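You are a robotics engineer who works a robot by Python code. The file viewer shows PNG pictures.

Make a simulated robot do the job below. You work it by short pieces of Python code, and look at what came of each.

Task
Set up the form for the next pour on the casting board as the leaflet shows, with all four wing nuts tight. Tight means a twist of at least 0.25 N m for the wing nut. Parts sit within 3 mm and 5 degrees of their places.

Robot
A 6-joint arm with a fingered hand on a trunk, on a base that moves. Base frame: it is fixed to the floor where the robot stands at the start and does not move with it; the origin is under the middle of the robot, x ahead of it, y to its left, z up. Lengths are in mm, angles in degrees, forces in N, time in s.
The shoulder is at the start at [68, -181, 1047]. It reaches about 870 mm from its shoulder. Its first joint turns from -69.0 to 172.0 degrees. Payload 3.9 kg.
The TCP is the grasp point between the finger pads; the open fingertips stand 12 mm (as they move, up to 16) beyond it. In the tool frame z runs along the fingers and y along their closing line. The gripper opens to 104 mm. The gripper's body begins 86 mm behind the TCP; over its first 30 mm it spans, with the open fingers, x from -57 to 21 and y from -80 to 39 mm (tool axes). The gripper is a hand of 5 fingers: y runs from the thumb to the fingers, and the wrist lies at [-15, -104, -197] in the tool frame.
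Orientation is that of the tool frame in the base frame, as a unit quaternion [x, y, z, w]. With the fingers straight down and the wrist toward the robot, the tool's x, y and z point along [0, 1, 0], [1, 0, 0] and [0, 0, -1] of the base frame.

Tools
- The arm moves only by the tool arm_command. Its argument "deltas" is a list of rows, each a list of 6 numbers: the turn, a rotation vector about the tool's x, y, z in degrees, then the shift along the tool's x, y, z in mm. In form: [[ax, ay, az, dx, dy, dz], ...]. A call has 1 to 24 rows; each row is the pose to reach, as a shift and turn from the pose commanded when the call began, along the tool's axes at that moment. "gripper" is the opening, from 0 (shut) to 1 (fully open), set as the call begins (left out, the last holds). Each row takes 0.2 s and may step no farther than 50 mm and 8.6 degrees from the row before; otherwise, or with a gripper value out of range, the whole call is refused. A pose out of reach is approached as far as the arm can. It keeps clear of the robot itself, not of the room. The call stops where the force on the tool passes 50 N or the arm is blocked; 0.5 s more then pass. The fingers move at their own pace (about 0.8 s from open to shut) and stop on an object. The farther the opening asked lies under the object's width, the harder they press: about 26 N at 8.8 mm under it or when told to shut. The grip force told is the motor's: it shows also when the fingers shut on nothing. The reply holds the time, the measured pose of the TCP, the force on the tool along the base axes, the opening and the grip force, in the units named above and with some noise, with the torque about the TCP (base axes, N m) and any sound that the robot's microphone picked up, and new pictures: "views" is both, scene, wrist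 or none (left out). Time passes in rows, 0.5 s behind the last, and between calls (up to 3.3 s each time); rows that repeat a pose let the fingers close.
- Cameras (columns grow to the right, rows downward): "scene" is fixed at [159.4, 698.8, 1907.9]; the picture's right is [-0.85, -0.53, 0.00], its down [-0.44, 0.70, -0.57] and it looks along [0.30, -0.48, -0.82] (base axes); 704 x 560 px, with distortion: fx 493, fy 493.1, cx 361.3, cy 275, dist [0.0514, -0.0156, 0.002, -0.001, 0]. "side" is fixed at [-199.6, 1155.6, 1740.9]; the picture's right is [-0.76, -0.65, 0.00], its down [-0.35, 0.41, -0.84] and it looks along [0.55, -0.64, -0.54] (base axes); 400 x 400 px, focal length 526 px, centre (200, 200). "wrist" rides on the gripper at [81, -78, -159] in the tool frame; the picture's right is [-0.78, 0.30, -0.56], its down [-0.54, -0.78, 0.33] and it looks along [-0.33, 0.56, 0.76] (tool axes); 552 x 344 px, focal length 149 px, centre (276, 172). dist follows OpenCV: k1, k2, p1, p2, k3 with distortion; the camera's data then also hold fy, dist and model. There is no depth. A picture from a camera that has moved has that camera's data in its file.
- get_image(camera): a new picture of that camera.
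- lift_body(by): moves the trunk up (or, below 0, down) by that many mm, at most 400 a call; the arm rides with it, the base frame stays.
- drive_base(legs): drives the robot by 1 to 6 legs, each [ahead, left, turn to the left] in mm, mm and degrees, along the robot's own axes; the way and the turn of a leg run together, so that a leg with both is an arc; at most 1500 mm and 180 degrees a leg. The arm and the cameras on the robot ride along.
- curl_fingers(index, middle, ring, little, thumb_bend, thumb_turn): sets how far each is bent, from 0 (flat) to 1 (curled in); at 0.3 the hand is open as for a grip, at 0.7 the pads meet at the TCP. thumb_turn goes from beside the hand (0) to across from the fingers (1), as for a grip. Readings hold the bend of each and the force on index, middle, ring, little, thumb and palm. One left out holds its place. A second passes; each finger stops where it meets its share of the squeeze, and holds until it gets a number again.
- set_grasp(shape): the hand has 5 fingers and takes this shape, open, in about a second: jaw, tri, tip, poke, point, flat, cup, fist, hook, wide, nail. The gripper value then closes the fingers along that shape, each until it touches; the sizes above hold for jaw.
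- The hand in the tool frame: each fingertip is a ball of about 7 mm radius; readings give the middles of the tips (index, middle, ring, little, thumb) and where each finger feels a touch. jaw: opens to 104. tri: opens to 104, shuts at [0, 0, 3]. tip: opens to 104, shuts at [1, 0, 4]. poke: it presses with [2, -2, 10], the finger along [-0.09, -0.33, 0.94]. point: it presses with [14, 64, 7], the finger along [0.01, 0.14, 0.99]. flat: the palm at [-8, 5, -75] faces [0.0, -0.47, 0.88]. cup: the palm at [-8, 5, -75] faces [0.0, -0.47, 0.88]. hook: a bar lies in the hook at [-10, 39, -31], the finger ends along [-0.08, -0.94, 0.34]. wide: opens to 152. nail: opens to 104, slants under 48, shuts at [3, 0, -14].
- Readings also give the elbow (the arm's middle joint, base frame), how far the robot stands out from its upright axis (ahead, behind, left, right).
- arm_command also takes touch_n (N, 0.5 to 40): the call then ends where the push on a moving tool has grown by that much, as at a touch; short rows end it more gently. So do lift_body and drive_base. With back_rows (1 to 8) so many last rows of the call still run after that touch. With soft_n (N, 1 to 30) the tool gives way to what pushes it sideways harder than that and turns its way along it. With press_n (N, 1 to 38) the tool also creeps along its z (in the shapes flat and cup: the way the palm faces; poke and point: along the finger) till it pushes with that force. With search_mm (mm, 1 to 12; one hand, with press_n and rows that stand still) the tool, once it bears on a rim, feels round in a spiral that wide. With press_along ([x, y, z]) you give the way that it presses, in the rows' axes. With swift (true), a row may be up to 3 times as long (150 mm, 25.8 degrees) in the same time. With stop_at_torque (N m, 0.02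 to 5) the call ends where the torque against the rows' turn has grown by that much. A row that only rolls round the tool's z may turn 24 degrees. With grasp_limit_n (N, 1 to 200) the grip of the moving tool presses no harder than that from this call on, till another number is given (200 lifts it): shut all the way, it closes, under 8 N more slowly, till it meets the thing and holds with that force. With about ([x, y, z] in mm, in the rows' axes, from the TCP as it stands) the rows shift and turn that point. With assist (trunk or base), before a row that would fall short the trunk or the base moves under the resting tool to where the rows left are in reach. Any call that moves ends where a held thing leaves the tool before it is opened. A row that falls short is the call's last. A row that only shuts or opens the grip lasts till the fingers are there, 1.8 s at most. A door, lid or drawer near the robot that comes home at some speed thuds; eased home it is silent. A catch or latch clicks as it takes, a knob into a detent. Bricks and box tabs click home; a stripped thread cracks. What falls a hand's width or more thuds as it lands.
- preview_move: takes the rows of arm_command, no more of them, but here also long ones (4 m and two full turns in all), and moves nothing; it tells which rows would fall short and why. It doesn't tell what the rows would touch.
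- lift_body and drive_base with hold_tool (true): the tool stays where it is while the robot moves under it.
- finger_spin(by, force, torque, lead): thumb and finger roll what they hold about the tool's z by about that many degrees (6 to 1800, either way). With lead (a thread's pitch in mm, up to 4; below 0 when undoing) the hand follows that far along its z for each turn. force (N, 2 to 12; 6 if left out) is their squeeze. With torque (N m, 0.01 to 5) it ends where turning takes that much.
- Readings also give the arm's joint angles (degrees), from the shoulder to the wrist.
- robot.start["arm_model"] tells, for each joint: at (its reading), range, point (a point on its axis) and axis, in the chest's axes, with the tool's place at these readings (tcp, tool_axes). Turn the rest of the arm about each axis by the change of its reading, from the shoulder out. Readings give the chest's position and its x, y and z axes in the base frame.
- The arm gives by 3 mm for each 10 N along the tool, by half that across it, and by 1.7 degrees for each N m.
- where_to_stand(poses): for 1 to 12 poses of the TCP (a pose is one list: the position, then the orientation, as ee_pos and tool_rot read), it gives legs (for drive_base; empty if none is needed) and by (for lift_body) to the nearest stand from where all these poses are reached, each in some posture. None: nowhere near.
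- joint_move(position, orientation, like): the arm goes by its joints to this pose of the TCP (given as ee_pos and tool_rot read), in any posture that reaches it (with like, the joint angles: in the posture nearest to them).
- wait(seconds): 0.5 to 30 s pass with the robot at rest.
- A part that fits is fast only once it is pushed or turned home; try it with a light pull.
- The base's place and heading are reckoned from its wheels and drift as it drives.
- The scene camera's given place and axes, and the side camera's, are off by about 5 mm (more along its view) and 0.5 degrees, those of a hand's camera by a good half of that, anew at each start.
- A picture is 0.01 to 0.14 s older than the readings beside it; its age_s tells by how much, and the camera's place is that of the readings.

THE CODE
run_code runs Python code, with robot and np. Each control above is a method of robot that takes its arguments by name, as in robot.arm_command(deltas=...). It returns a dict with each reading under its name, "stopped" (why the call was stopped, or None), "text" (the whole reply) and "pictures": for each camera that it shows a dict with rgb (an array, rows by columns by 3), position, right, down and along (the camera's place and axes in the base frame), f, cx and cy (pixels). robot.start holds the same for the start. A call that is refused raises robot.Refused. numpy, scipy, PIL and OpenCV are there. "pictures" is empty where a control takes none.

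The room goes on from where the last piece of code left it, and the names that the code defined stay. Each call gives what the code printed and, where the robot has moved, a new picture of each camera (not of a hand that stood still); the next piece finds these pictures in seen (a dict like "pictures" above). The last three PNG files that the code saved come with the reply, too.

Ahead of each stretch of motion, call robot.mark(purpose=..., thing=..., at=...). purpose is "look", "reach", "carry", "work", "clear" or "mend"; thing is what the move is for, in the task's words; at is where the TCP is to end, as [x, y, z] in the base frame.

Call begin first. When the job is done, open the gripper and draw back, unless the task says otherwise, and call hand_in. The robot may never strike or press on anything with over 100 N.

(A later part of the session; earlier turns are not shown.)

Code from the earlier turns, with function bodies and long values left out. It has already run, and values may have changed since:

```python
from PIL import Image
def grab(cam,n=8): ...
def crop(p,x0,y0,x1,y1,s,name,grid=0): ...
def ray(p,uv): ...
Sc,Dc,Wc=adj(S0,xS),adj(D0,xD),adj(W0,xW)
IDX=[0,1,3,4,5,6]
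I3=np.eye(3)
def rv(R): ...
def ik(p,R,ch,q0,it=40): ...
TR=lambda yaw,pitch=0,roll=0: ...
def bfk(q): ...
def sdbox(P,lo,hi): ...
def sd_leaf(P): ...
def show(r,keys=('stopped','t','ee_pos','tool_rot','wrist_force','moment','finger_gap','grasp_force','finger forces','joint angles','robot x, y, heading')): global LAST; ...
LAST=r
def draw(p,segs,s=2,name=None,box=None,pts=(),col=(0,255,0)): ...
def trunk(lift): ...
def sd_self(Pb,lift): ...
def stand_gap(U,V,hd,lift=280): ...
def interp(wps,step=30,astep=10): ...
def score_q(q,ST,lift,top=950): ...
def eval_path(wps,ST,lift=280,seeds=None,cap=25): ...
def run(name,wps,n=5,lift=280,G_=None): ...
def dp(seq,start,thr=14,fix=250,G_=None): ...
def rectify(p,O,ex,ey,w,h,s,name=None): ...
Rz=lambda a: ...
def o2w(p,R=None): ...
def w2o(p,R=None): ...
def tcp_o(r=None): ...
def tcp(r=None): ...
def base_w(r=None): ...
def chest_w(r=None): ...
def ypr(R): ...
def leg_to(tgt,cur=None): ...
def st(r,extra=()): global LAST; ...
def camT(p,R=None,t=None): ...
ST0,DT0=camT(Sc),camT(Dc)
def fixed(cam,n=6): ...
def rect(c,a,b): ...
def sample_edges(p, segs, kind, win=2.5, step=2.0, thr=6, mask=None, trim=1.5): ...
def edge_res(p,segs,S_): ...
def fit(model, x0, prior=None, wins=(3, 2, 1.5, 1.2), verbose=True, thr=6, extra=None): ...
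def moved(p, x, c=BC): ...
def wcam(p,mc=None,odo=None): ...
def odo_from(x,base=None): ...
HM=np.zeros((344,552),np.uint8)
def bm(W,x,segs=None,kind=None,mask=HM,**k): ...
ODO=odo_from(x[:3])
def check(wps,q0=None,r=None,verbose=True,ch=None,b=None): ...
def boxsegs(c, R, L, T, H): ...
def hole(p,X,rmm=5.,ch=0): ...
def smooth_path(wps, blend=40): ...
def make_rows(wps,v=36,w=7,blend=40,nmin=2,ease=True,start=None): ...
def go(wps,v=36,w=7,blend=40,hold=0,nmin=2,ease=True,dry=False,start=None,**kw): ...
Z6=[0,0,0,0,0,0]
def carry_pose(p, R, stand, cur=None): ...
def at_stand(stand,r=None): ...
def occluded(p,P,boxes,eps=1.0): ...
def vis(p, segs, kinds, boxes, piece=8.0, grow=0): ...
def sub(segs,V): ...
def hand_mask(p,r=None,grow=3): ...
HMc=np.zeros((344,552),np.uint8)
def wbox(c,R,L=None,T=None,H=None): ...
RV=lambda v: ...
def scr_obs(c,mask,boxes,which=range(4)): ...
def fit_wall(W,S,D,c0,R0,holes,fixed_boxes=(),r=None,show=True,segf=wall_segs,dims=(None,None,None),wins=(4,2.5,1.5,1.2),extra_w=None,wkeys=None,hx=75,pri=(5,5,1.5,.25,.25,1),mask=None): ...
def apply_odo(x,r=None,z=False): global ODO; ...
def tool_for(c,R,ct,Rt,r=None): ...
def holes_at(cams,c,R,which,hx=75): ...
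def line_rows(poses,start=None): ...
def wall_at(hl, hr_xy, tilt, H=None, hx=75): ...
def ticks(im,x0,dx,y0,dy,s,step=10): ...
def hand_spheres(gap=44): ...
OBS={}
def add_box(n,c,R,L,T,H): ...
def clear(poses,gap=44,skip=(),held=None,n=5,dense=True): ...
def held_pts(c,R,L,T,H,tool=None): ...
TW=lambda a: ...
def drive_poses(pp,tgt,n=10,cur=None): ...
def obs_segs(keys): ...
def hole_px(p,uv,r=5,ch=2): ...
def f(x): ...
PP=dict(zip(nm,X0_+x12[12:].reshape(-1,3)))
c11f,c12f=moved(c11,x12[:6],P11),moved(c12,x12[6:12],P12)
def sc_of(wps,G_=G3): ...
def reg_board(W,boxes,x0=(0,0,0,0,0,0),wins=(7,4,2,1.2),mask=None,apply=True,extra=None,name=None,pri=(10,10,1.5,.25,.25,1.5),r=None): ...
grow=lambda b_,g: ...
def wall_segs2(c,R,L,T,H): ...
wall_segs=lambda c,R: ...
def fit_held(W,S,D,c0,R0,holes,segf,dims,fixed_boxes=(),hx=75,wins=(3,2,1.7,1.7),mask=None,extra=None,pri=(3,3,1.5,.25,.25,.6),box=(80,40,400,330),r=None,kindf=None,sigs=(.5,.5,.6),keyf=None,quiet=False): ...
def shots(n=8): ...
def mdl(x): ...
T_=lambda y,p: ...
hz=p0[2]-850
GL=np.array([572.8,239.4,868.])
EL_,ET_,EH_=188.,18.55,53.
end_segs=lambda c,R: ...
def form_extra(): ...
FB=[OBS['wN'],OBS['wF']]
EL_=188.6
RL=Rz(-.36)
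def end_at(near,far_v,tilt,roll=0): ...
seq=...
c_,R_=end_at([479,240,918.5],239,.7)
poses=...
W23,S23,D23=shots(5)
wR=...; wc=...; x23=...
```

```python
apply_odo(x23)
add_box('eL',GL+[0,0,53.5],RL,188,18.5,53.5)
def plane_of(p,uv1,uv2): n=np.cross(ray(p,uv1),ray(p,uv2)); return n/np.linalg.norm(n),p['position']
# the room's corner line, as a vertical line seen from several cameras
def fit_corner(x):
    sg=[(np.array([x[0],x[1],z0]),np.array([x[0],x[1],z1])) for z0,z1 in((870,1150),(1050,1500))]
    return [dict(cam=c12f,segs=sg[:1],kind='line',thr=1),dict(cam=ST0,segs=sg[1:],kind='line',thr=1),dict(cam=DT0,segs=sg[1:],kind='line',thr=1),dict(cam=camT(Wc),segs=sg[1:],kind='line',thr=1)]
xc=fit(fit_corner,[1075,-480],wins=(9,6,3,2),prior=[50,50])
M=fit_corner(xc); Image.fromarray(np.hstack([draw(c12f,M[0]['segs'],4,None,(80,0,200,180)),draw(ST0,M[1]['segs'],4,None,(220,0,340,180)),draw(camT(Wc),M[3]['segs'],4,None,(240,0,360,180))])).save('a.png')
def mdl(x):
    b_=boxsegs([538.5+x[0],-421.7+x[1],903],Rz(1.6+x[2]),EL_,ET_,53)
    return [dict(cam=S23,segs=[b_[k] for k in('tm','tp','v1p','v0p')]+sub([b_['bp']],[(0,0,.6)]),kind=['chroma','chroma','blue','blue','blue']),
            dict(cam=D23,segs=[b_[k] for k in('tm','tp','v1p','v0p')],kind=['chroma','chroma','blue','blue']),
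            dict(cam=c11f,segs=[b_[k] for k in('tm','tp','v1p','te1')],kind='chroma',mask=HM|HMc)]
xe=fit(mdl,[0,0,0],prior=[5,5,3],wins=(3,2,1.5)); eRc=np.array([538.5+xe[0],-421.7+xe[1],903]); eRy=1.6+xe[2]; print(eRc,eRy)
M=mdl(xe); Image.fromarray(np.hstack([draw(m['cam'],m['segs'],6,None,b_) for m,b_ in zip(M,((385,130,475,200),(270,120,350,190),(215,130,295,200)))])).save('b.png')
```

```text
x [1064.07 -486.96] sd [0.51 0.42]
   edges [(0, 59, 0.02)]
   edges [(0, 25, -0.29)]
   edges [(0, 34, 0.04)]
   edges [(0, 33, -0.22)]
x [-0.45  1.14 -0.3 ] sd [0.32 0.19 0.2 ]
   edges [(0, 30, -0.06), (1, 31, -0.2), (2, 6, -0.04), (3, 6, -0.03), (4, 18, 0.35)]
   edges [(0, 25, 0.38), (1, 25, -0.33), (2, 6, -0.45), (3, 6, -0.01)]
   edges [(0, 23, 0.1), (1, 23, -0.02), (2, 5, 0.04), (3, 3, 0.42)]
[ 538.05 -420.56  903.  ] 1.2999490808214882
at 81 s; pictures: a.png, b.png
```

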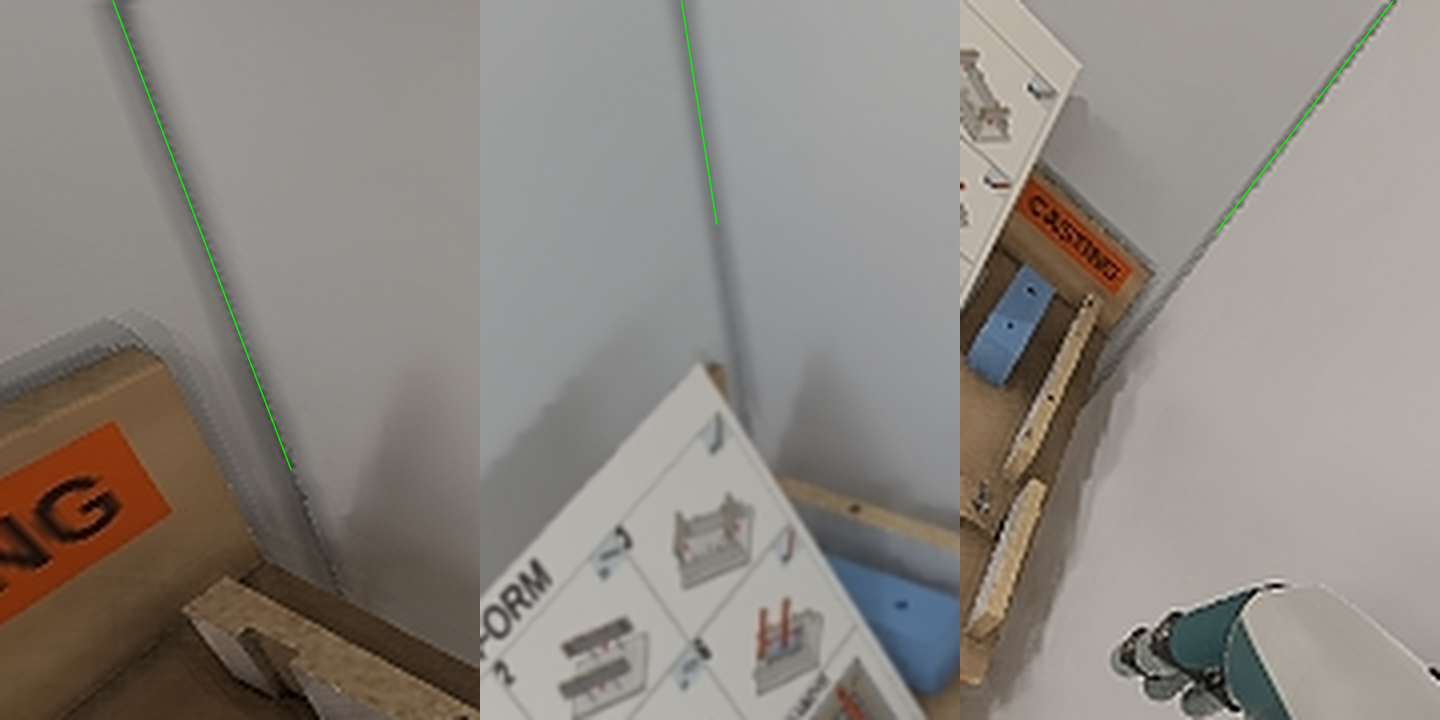

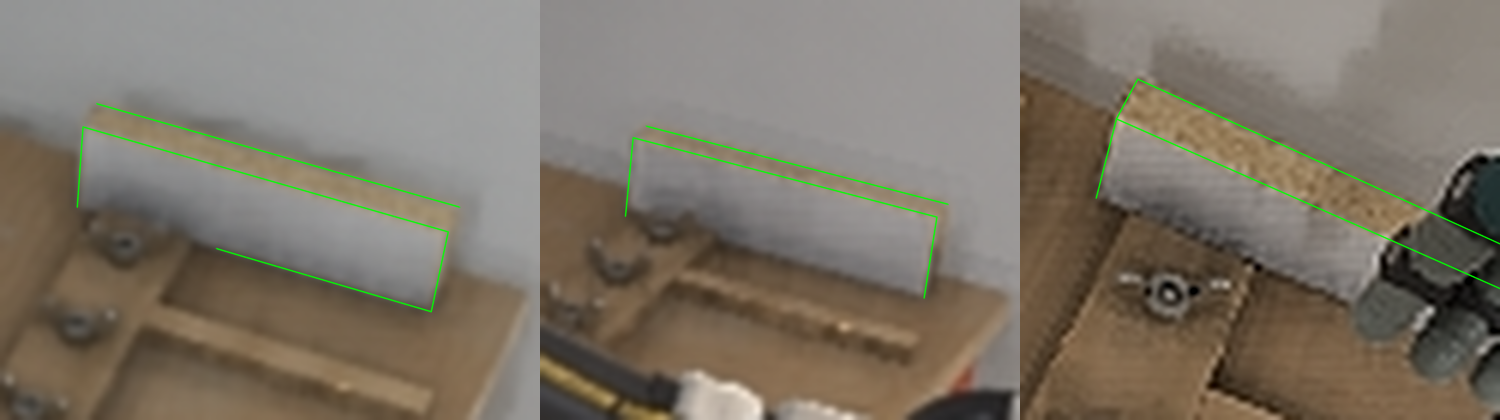

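```python
add_box('roomR',[500,-537,2000],I3,3000,100,2000); add_box('eR',eRc,Rz(eRy),188,18.5,53); add_box('roomB',[1114,0,2000],I3,100,3000,2000)
def sd_env(P,top=950): return np.minimum.reduce([sdbox(P,[402,-450,0],[1050,1500,top]),P[...,1]+487,1062-P[...,0],sd_leaf(P)])
p0,R0=tcp()
robot.mark(purpose='clear',thing='left end wall',at=w2o(p0+[0,0,70]).tolist())
r=st(robot.arm_command(deltas=[Z6],gripper=.33))
RgR=TR(-90+eRy,22)@TW(-5); pgR=eRc*[1,1,0]+[2,1,881]
wps=[(p0+[0,0,80],R0),(np.array([590,60,1000.]),TR(25,0)),(np.array([575,-200,1000.]),TR(-45,14)),(pgR+[0,22,75],RgR)]
clear([(p0,R0)]+wps,gap=34); clear([wps[-1],(pgR+[0,0,50],RgR),(pgR,RgR)],gap=34)
robot.mark(purpose='reach',thing='right end wall of the form',at=w2o(pgR).tolist())
go(wps,v=46,w=8.2,blend=60,dry=True)
```

```text
stop: None | t 82.2 | tcp [571.3 239.2 892.1] ypr [ 97.06 -14.25   1.8 ] | F [0.6, 0.4, -0.4] M [-0.01, 0.02, -0.03] | gap 34.1 grip 0.0 [0.1, 0.0, 0.1, 0.1, 0.0, 0.0] | q [21.4, 7.6, 0.0, 89.1, 39.9, -90.3, -79.4] | base [ 23.4 280.4  16.3]
    mean force : [-0.54, -0.3, 0.41]
    joints allow a turn about the tool's z of : [60.0, -60.0]
  clear: [('eL', 6, [0, -24, 3]), ('board', 12, [5, 24, 4]), ('table', 30, [5, 24, 4]), ('roomR', 34, [-42, 41, -40]), ('eR', 36, [-28, 24, 0])]
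  clear: [('eR', 6, [5, 24, 4]), ('roomR', 12, [-42, 41, -40]), ('table', 14, [-28, 24, 0]), ('nuts', 27, [0, -24, 3]), ('wN', 214, [-15, -104, -197])]
Traceback (most recent call last):
  File "code68", line 11, in <module>
    go(wps,v=46,w=8.2,blend=60,dry=True)
    ~~^^^^^^^^^^^^^^^^^^^^^^^^^^^^^^^^^^
  File "code27", line 47, in go
    assert len(rows)<=24,len(rows)
           ^^^^^^^^^^^^^
AssertionError: 26
at 82 s; pictures: scene, wrist, side
```

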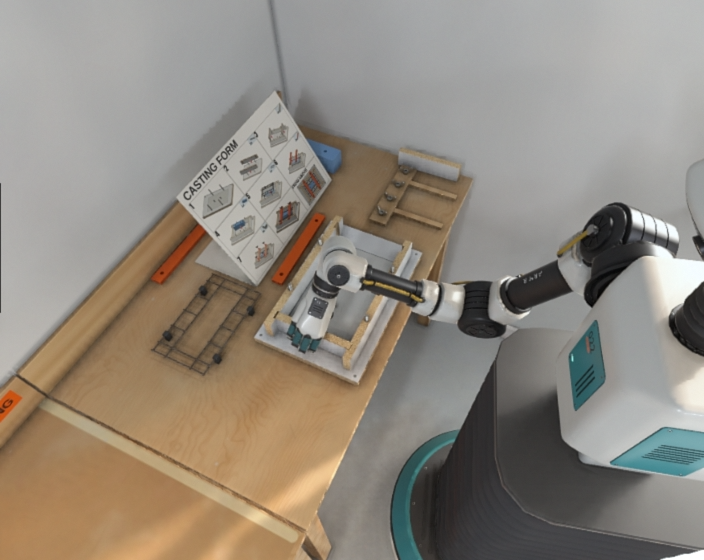

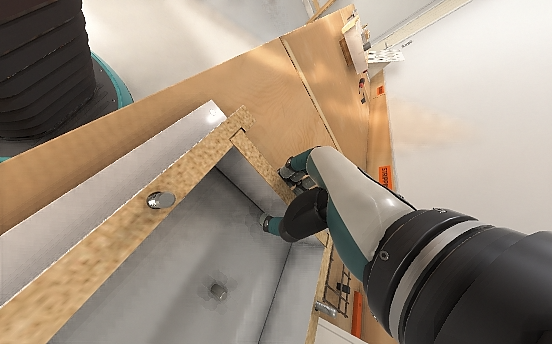

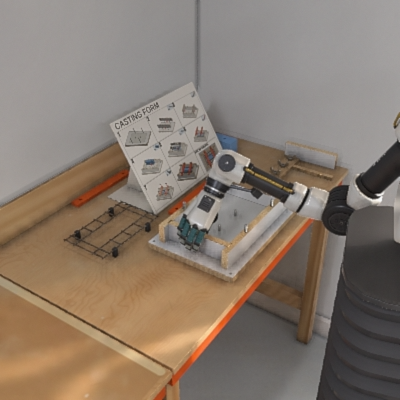

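```python
p0,R0=tcp()
mid=(np.array([582,-110,995.]),TR(-38,11))
wps=[(p0+[0,0,80],R0),(np.array([592,110,1000.]),TR(38,-2)),mid]
clear([(p0,R0)]+wps,gap=34)
r=go(wps,v=42,w=7.8,blend=50)
W24,S24,D24=shots(8)
x24=reg_board(W24,FB+[OBS['eL']],wins=(5,3,2,1.5),mask=HM|HMc,extra=form_extra(),pri=(4,4,1.5,.25,.25,.5))
c24=moved(wcam(W24),[0,0,x24[2],x24[3],x24[4],0],tcp()[0])
im=rectify(c24,np.array([450,-10,922.7]),np.array([1,0,0]),np.array([0,-1,0]),245,95,6); Image.fromarray(ticks(im,450,1,-10,-1,6,10)).save('a.png')
```

```text
clear: [('eL', 7, [5, 24, 4]), ('board', 12, [5, 24, 4]), ('table', 30, [5, 24, 4]), ('wF', 50, [-43, 25, -13]), ('wN', 56, [6, 22, -76])]
  check: joint margin 18, self 27 mm, room 76 mm, |q6| 64 end q [-13.  65. 106.  28. -64.  82.]
stop: None | t 86.9 | tcp [ 580.7 -110.9  995.9] ypr [-37.9   11.09  -0.25] | F [-0.5, -0.1, 1.5] M [0.01, 0.0, -0.03] | gap 34.3 grip 0.0 [0.0, 0.0, 0.0, 0.1, 0.1, 0.0] | q [-12.9, 64.6, 0.0, 107.4, 27.4, -65.3, 83.1] | base [ 23.4 280.4  16.3]
    joints allow a turn about the tool's z of : [60.0, -10.0]
x [ 1.02  2.27  2.26 -0.56 -0.31  0.08] sd [0.19 0.27 0.24 0.1  0.08 0.04]
   edges [(0, 78, 0.01), (1, 52, -0.0), (2, 54, -0.19), (4, 25, -0.09), (5, 58, -0.09), (6, 32, -0.01), (8, 35, 0.28), (9, 38, -0.01), (10, 6, 0.13), (12, 7, 1.02), (14, 95, -0.17), (15, 103, 0.09), (17, 5, 0.03), (19, 4, -0.55)]
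at 87 s; pictures: scene, wrist, side, a.png
```

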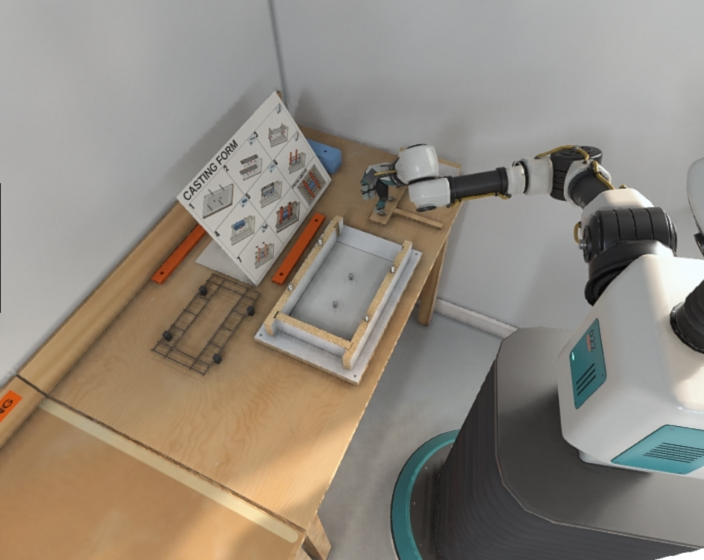

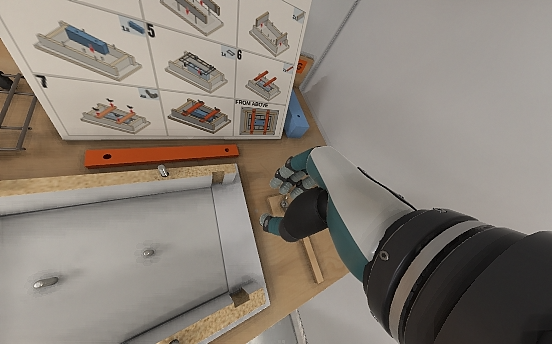

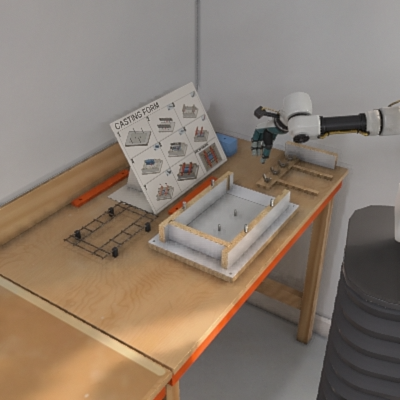

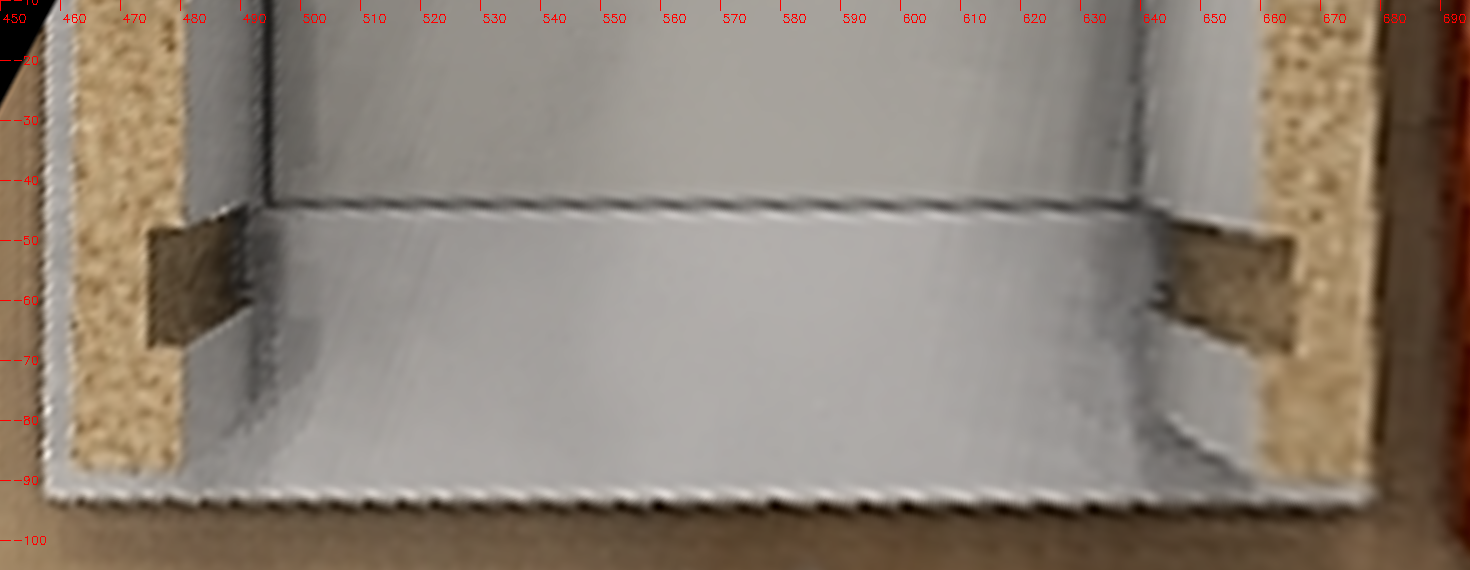

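```python
GR=np.array([570.1,-58.9,868.]); RR=Rz(-.38)
crop(W24,30,0,310,145,5,'b.png')
r=go([(pgR+[0,16,62],RgR)],v=42,w=7.5)
W25=grab('wrist',8); c25=wcam(W25)
draw(c25,obs_segs(('eR','blue')),4,'a.png',(60,60,380,330),pts=[PP[n] for n in('n1','n2','n3','n4','blN')])
```

```text
UNREACHED [ 573.18 -169.14  985.04] 11.245368338798801 [-27.  77.   0. 102.  28. -53. 103.]
  UNREACHED [ 570.42 -188.67  981.54] 40.338776292096796 [-29.  79.   0. 101.  28. -51. 107.]
  UNREACHED [ 567.66 -208.21  978.03] 48.614098213713476 [-29.  78.   0.  99.  29. -50. 108.]
  UNREACHED [ 564.9  -227.74  974.53] 57.523031956551975 [-36.  82.   0.  97.  28. -47. 117.]
  UNREACHED [ 562.14 -247.28  971.03] 34.824323808279814 [-53.  98.   0.  93.  28. -34. 140.]
  UNREACHED [ 559.38 -266.81  967.52] 33.931707846015755 [-54.  98.   0.  90.  27. -33. 143.]
  UNREACHED [ 556.62 -286.35  964.02] 27.15868697318391 [-18.  66.   0.  87.  28. -54. 102.]
  UNREACHED [ 553.86 -305.88  960.52] 24.47789076271123 [-38.  81.   0.  85.  28. -41. 126.]
  UNREACHED [ 551.09 -325.42  957.01] 4.446961674899996 [-37.  80.   0.  82.  28. -41. 126.]
  check: joint margin 12, self 198 mm, room 118 mm, |q6| 33 end q [-15.  66.  64.  27. -45. 110.]
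  preview: would fall short: row 2, 3, 4, 5, 6, 7, 8, 9 (row 2: the arm can't take that pose from this posture; short by 21.0 mm and 3.0 degrees; another posture of the arm reaches the last pose; with assist the robot looks for a place from which the rows are in reach) 9 rows
Traceback (most recent call last):
  File "code70", line 4, in <module>
    r=go([(pgR+[0,16,62],RgR)],v=42,w=7.5)
  File "code27", line 52, in go
    if not dry: raise RuntimeError('preview')
                ^^^^^^^^^^^^^^^^^^^^^^^^^^^^^
RuntimeError: preview
at 87 s; pictures: scene, wrist, side, b.png
```

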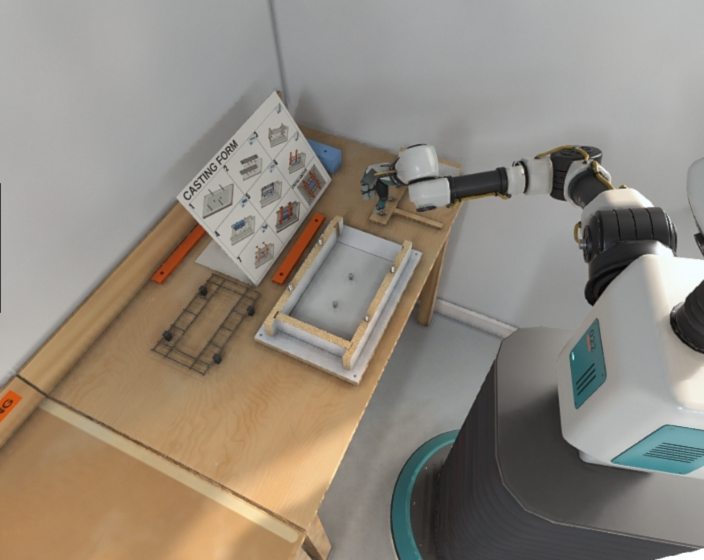

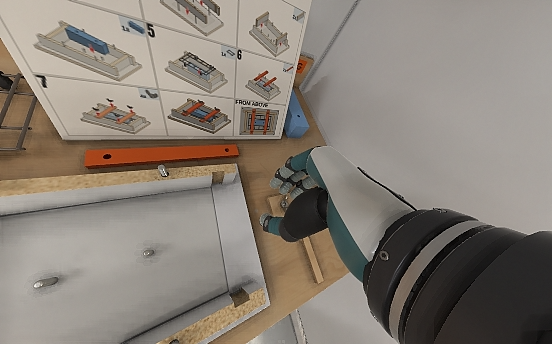

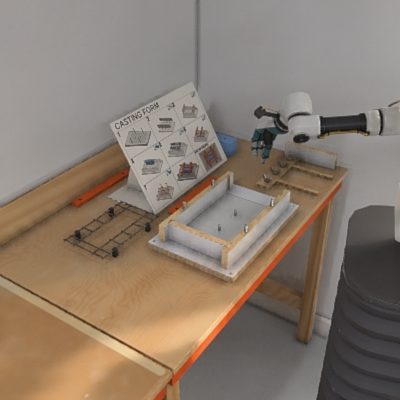

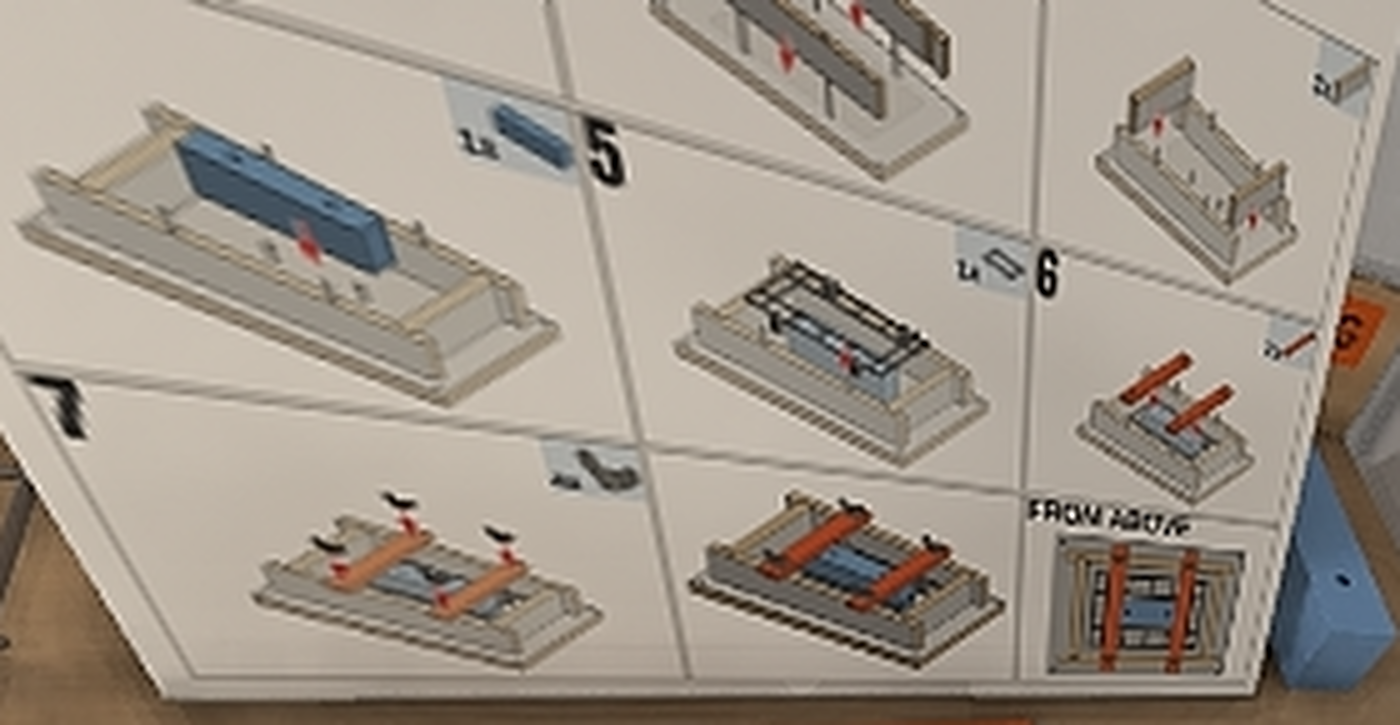

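```python
def path_score(wps,q0=None,ch=None,b=None):
    ch=chest_w() if ch is None else ch; q=np.array(LAST['joint angles'] if q0 is None else q0,float); b=base_w() if b is None else b; qs=[]
    for p,R in interp(wps,25,6):
        q,e=ik(p,R,ch,q,15)
        if e>1: return -99,None
        qs.append(q)
    qs=np.array(qs); s_=score_q(qs,np.tile(b,(len(qs),1)),280)
    return s_.min(),qs
end=(pgR+[0,12,55],RgR)
for via in [((600,-200,960),(-60,15)),((620,-220,955),(-65,18)),((600,-250,945),(-72,18)),((630,-250,950),(-72,18))]:
    s_,qs=path_score([tcp(),(np.array(via[0],float),TR(*via[1])),end]); print(via,s_,None if qs is None else (qs[:,1].max().round(),np.abs(np.diff(qs,axis=0)).max().round()))
RpR=TR(-90.4,22)@TW(-7)
s_,qs=path_score([(pgR,RgR),(pgR+[0,0,50],RgR),(np.array([570,-250,960.]),RpR),(GR+[0,0,100],RpR),(GR+[0,0,30],RpR)],q0=[-15,66,0,64,27,-45,110]); print(s_,qs[::3][:,IDX].round())
```

```text
((600, -200, 960), (-60, 15)) 36.29249168952282 (np.float64(67.0), np.float64(5.0))
((620, -220, 955), (-65, 18)) 36.292480400996034 (np.float64(65.0), np.float64(6.0))
((600, -250, 945), (-72, 18)) 36.292724261216264 (np.float64(64.0), np.float64(5.0))
((630, -250, 950), (-72, 18)) 36.29263092420993 (np.float64(64.0), np.float64(7.0))
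20.939287363102807 [[  6.  53.  41.  19. -36.  94.]
 [-12.  64.  63.  25. -46. 109.]
 [-17.  65.  79.  20. -57. 120.]
 [-11.  58.  89.  13. -71. 119.]
 [ -5.  48.  96.   3. -83. 115.]
 [  2.  34. 100.  -9. -91. 108.]
 [  5.  23.  97. -20. -90. 105.]]
at 87 s; pictures: none, as the robot has not moved
```

```python
wps=[(np.array([595,-220,958.]),TR(-64,16)),end]
clear([tcp()]+wps,gap=34)
r=go(wps,v=36,w=7.5,blend=70)
W25=grab('wrist',8); c25=wcam(W25)
draw(c25,obs_segs(('eR','blue')),4,'a.png',(60,60,380,330),pts=[PP[n] for n in('n1','n2','n3','n4','blN')])
```

```text
clear: [('eR', 17, [-28, 24, 0]), ('roomR', 24, [-42, 41, -40]), ('nuts', 48, [-11, 24, 4]), ('table', 69, [-28, 24, 0]), ('wF', 87, [5, 24, 4])]
  check: joint margin 37, self 198 mm, room 111 mm, |q6| 44 end q [-12.  64.  61.  26. -44. 107.]
stop: None | t 89.8 | tcp [ 538.1 -407.8  934.5] ypr [-83.43  21.38  -1.79] | F [0.2, 0.4, -0.3] M [-0.05, -0.01, 0.01] | gap 34.3 grip 0.1 [0.0, 0.0, 0.0, 0.0, 0.0, 0.0] | q [-13.5, 65.3, 0.0, 62.8, 27.0, -45.4, 108.5] | base [ 23.8 281.9  16.4]
    joints allow a turn about the tool's z of : [40.0, -40.0]
at 90 s; pictures: scene, wrist, side, a.png
```

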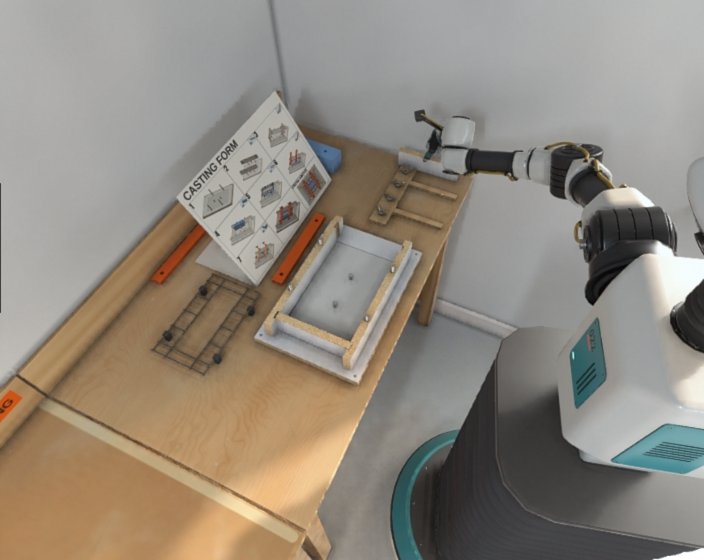

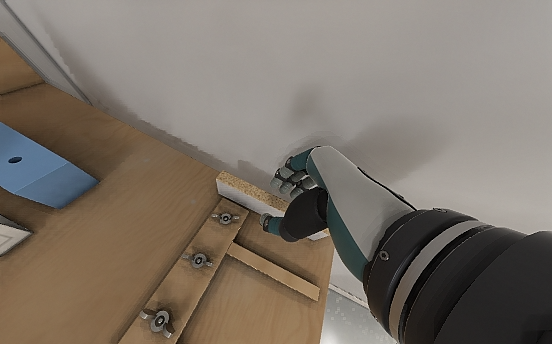

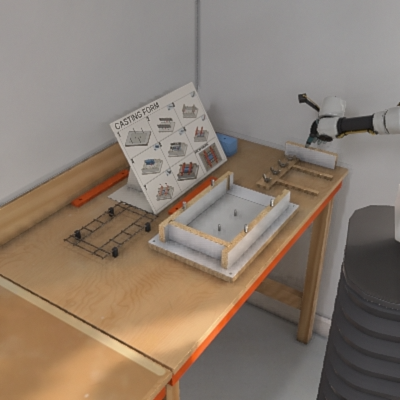

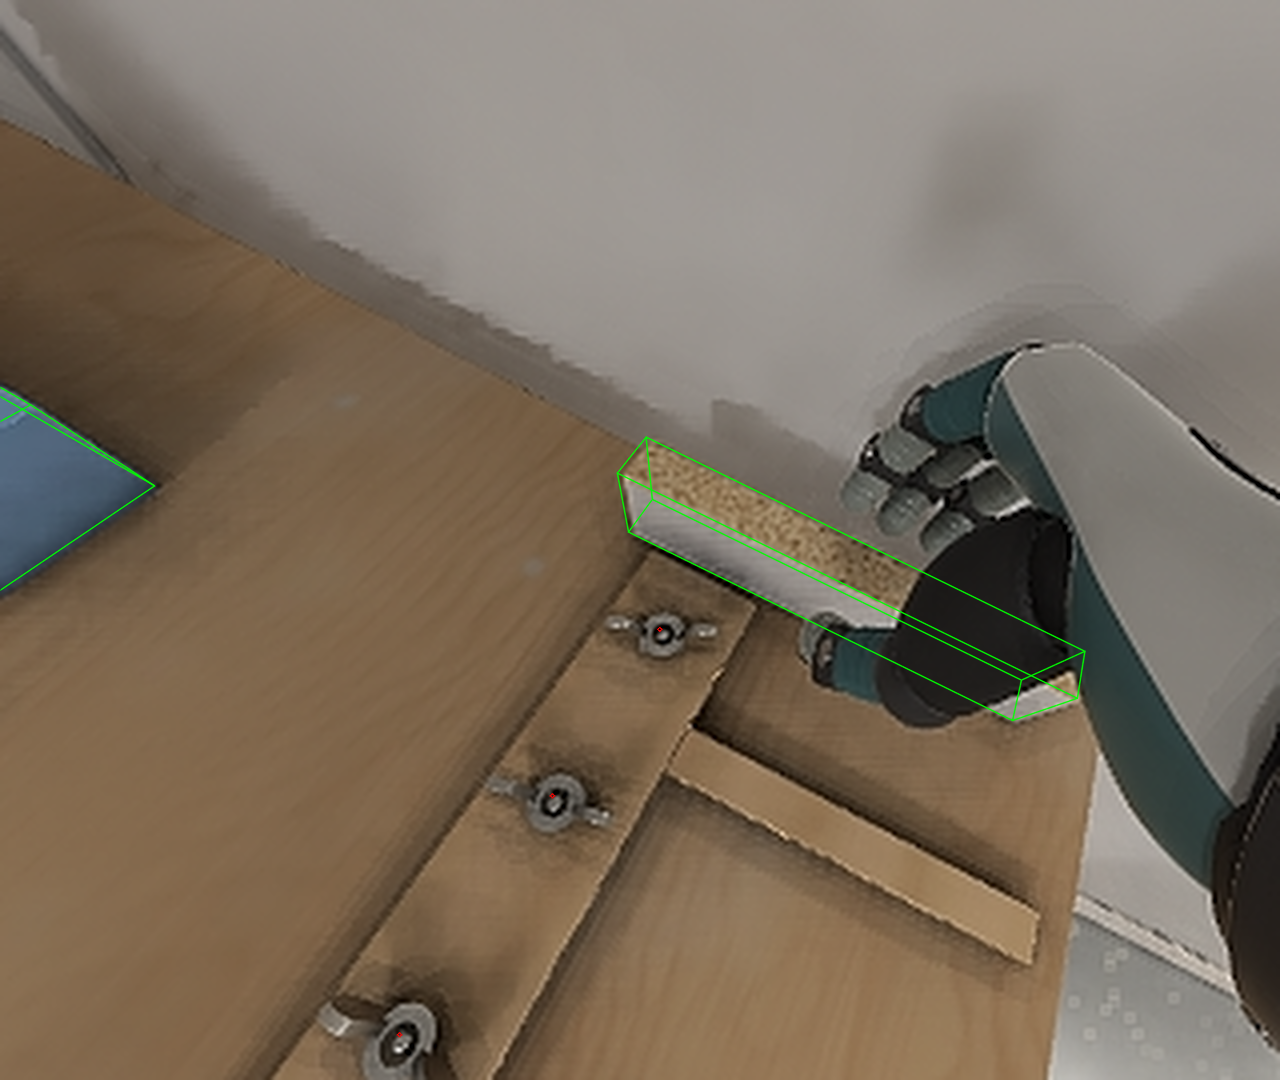

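```python
ODO3=dict(ODO); R25=LAST
pgR=eRc*[1,1,0]+[1,1.8,880]
r=go([(pgR+[0,0,47],RgR),(pgR,RgR)],v=14,blend=8,touch_n=6)
if r['stopped'] is None:
    c26=wcam(grab('wrist',4)); draw(c26,obs_segs(('eR',)),4,'a.png',(120,80,380,330))
    r=st(robot.arm_command(deltas=[Z6],gripper=0))
```

```text
check: joint margin 26, self 198 mm, room 57 mm, |q6| 36 end q [  6.  53.  41.  19. -36.  94.]
stop: None | t 93.3 | tcp [ 541.8 -418.   880.3] ypr [-83.34  21.93  -2.11] | F [-0.1, -0.5, -0.8] M [0.02, 0.0, 0.01] | gap 34.3 grip 0.0 [0.0, 0.0, 0.0, 0.1, 0.0, 0.0] | q [3.2, 54.1, 0.0, 44.4, 18.3, -37.8, 96.5] | base [ 23.8 281.9  16.4]
    joints allow a turn about the tool's z of : [20.0, -30.0]
stop: None | t 94.9 | tcp [ 542.1 -418.   880.3] ypr [-83.34  21.93  -2.11] | F [-0.4, 0.5, 0.8] M [0.03, -0.06, 0.03] | gap 12.5 grip 26.0 [14.6, 6.5, 3.1, 0.0, 24.1, 0.0] | q [3.2, 54.1, 0.0, 44.4, 18.3, -37.7, 96.5] | base [ 23.8 281.9  16.4]
    mean force : [0.07, 0.03, 0.12]
    touch : [[6.9, 11.5, 3.7], [-10.0, 9.1, 3.9], [-26.2, 6.1, 0.2], None, [0.6, -8.8, 3.0]]
    joints allow a turn about the tool's z of : [20.0, -30.0]
at 95 s; pictures: scene, wrist, side, a.png
```

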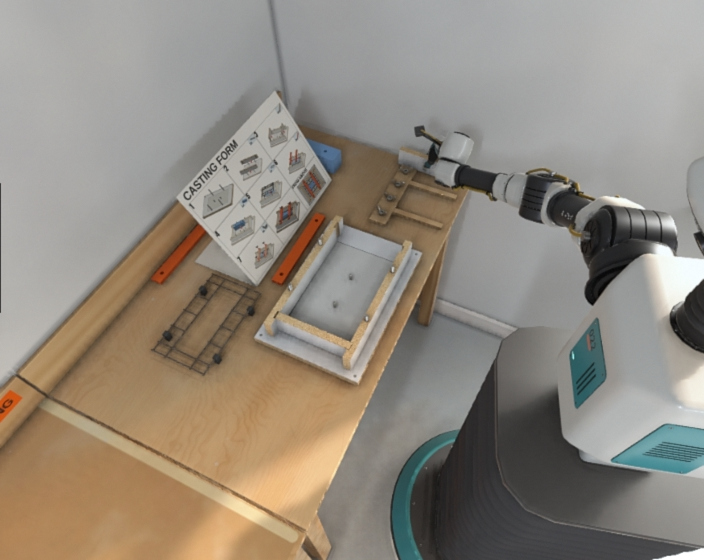

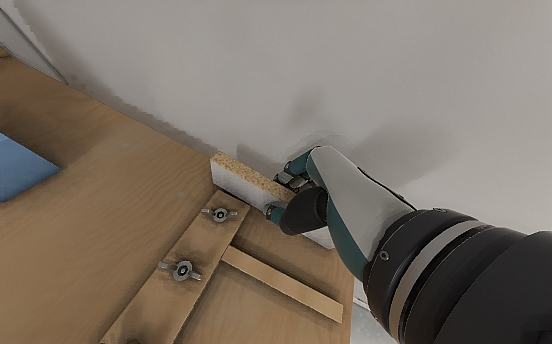

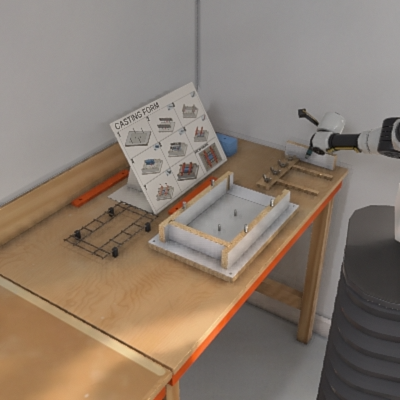

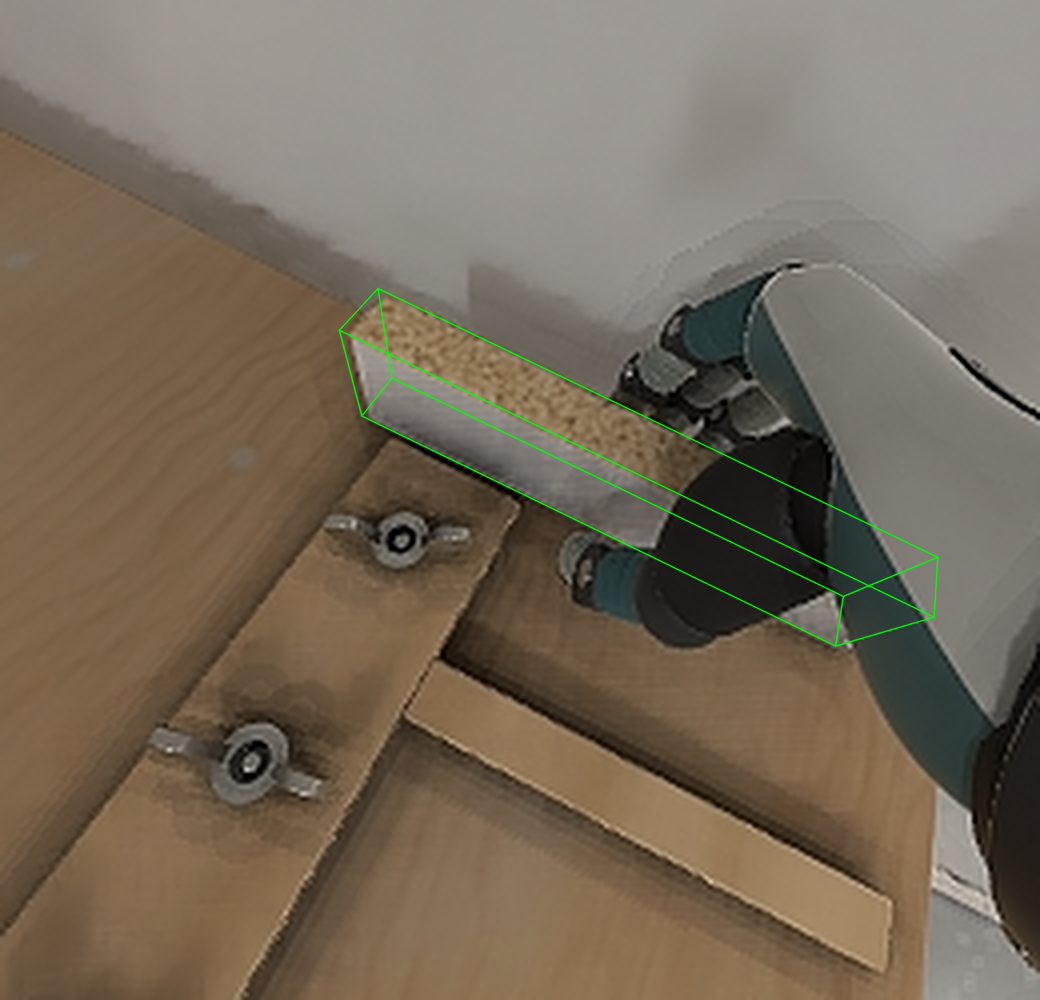

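```python
p0,R0=tcp(); HELD=held_pts(eRc+[0,0,0],Rz(eRy-2),188,19,53); hz=p0[2]-850
RpR=TR(-90.4,22)@TW(-8)
wps=[(p0+[0,3,58],R0),(np.array([574,-240,966.]),RpR),(GR+[2,-15,hz+72],RpR),(GR+[2,0,hz+66],RpR)]
clear([(p0,R0)]+wps,gap=12,held=HELD,skip=('eR','table'))
robot.mark(purpose='carry',thing='right end wall, into the right grooves',at=w2o(GR+[0,0,hz]).tolist())
r=go(wps,v=30,blend=35,hold=1)
W27,S27,D27=shots(8)
c_=GR+[-1,0,66+EH_]
draw(wcam(W27),list(end_segs(c_,I3).values())+form_extra()[0],4,'a.png',(80,60,400,344))
```

```text
clear: [('nuts', 3, 'held'), ('wF', 11, 'held'), ('wN', 11, 'held'), ('roomR', 21, [-42, 34, -40]), ('rodFR', 63, 'held')]
  check: joint margin 22, self 88 mm, room 57 mm, |q6| 36 end q [  6.  24. 100. -19. -93. 103.]
stop: None | t 99.1 | tcp [570.7 -58.3 963.9] ypr [-82.03  22.14  -3.34] | F [-0.2, 0.1, -2.2] M [0.0, 0.03, -0.01] | gap 11.5 grip 25.8 [14.3, 6.9, 3.7, 0.1, 24.9, 0.0] | q [5.4, 24.2, 0.0, 100.8, -19.2, -93.1, 103.8] | base [ 23.8 281.9  16.4]
    touch : [[5.7, 12.2, 4.7], [-10.6, 9.1, 3.9], [-25.8, 5.6, 0.4], None, [0.2, -9.1, 3.4]]
    joints allow a turn about the tool's z of : [40.0, -110.0]
at 99 s; pictures: scene, wrist, side, a.png
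```

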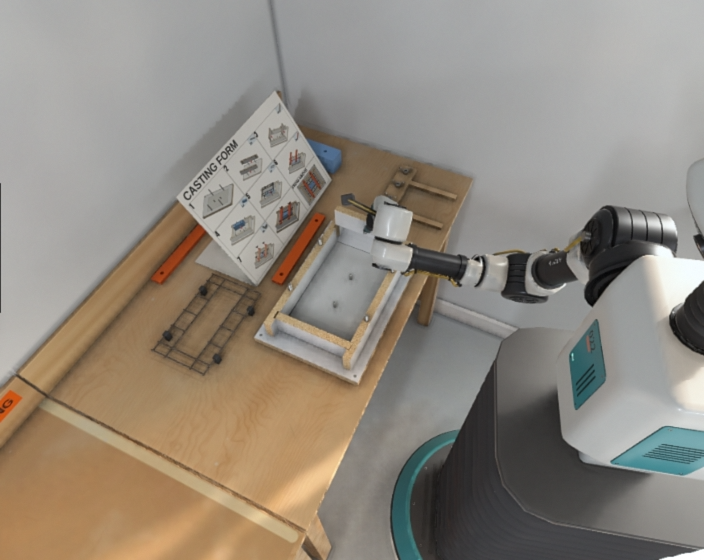

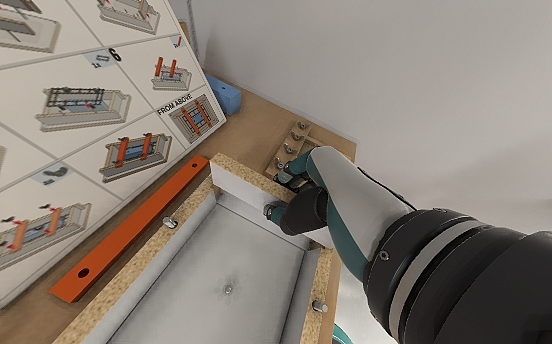

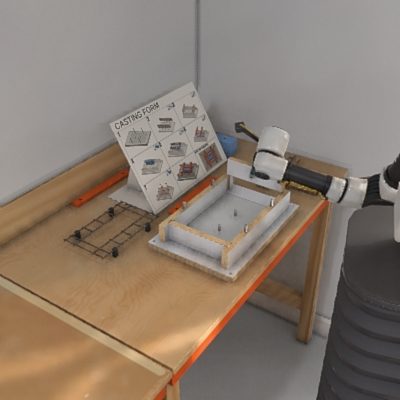

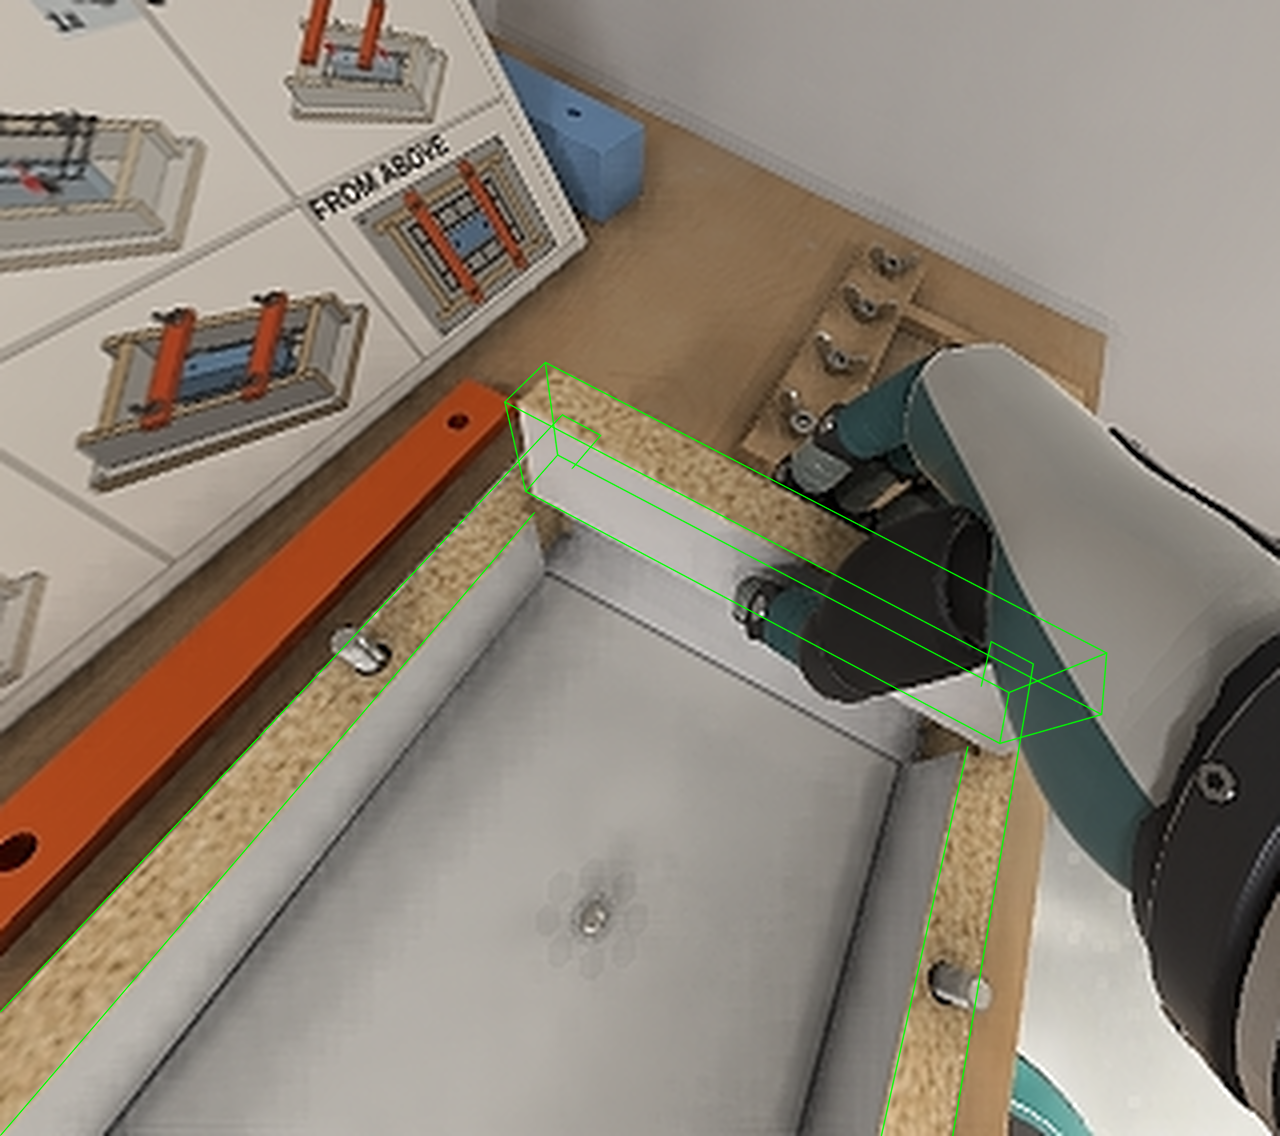

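```python
FB=[OBS['wN'],OBS['wF'],OBS['eL']]
x27,wc,wR=fit_held(W27,S27,D27,c_+[-4,0,0],Rz(-.7),[],end_segs,(EL_,ET_,EH_),FB,wins=(4,2.5,1.7,1.7),extra=form_extra(),box=(80,60,400,344))
print(wc,np.degrees(rv(wR)),'bottom ends',[ (wc+wR@[s_*94,0,-EH_]).round(1) for s_ in(-1,1)])
```

```text
x [-0.63 -0.99  2.73 -0.52 -0.52  0.13  2.49 -0.67  0.93  1.06  0.82 -1.03] sd [0.13 0.3  0.22 0.14 0.06 0.06 0.53 0.48 0.54 0.23 0.41 0.22]
   edges [(0, 57, 0.02), (1, 49, 0.02), (2, 45, 0.02), (4, 109, 0.03), (6, 1, -0.94), (7, 46, 0.02), (10, 104, -0.06), (11, 98, 0.03)]
   edges [(0, 41, -0.01), (1, 12, 0.06), (2, 39, -0.05), (3, 2, 0.01), (5, 11, -0.16)]
   edges [(0, 15, -0.01), (2, 13, 0.09), (6, 6, 0.15)]
   edges [(0, 10, -0.04), (1, 1, 1.2), (2, 28, 0.02), (3, 1, 0.85), (5, 1, 0.39), (6, 6, 0.33), (7, 4, 0.34), (8, 2, 0.17)]
[['tp', 'tm', 'bp', 'te1', 'te0', 'v1p', 'v0p'], ['tp', 'tm', 'bp', 'te1', 'te0', 'be0', 'v1p', 'v0p', 'v0m'], ['tp', 'tm', 'bp', 'te1', 'te0', 'be0', 'v1p', 'v0p', 'v0m']]
[567.59 -59.57 987.93] [ 1.06  0.82 -1.73] bottom ends [array([472.9, -55.7, 936.3]), array([660.8, -61.4, 933.6])]
at 99 s; pictures: a.png, b.png
```

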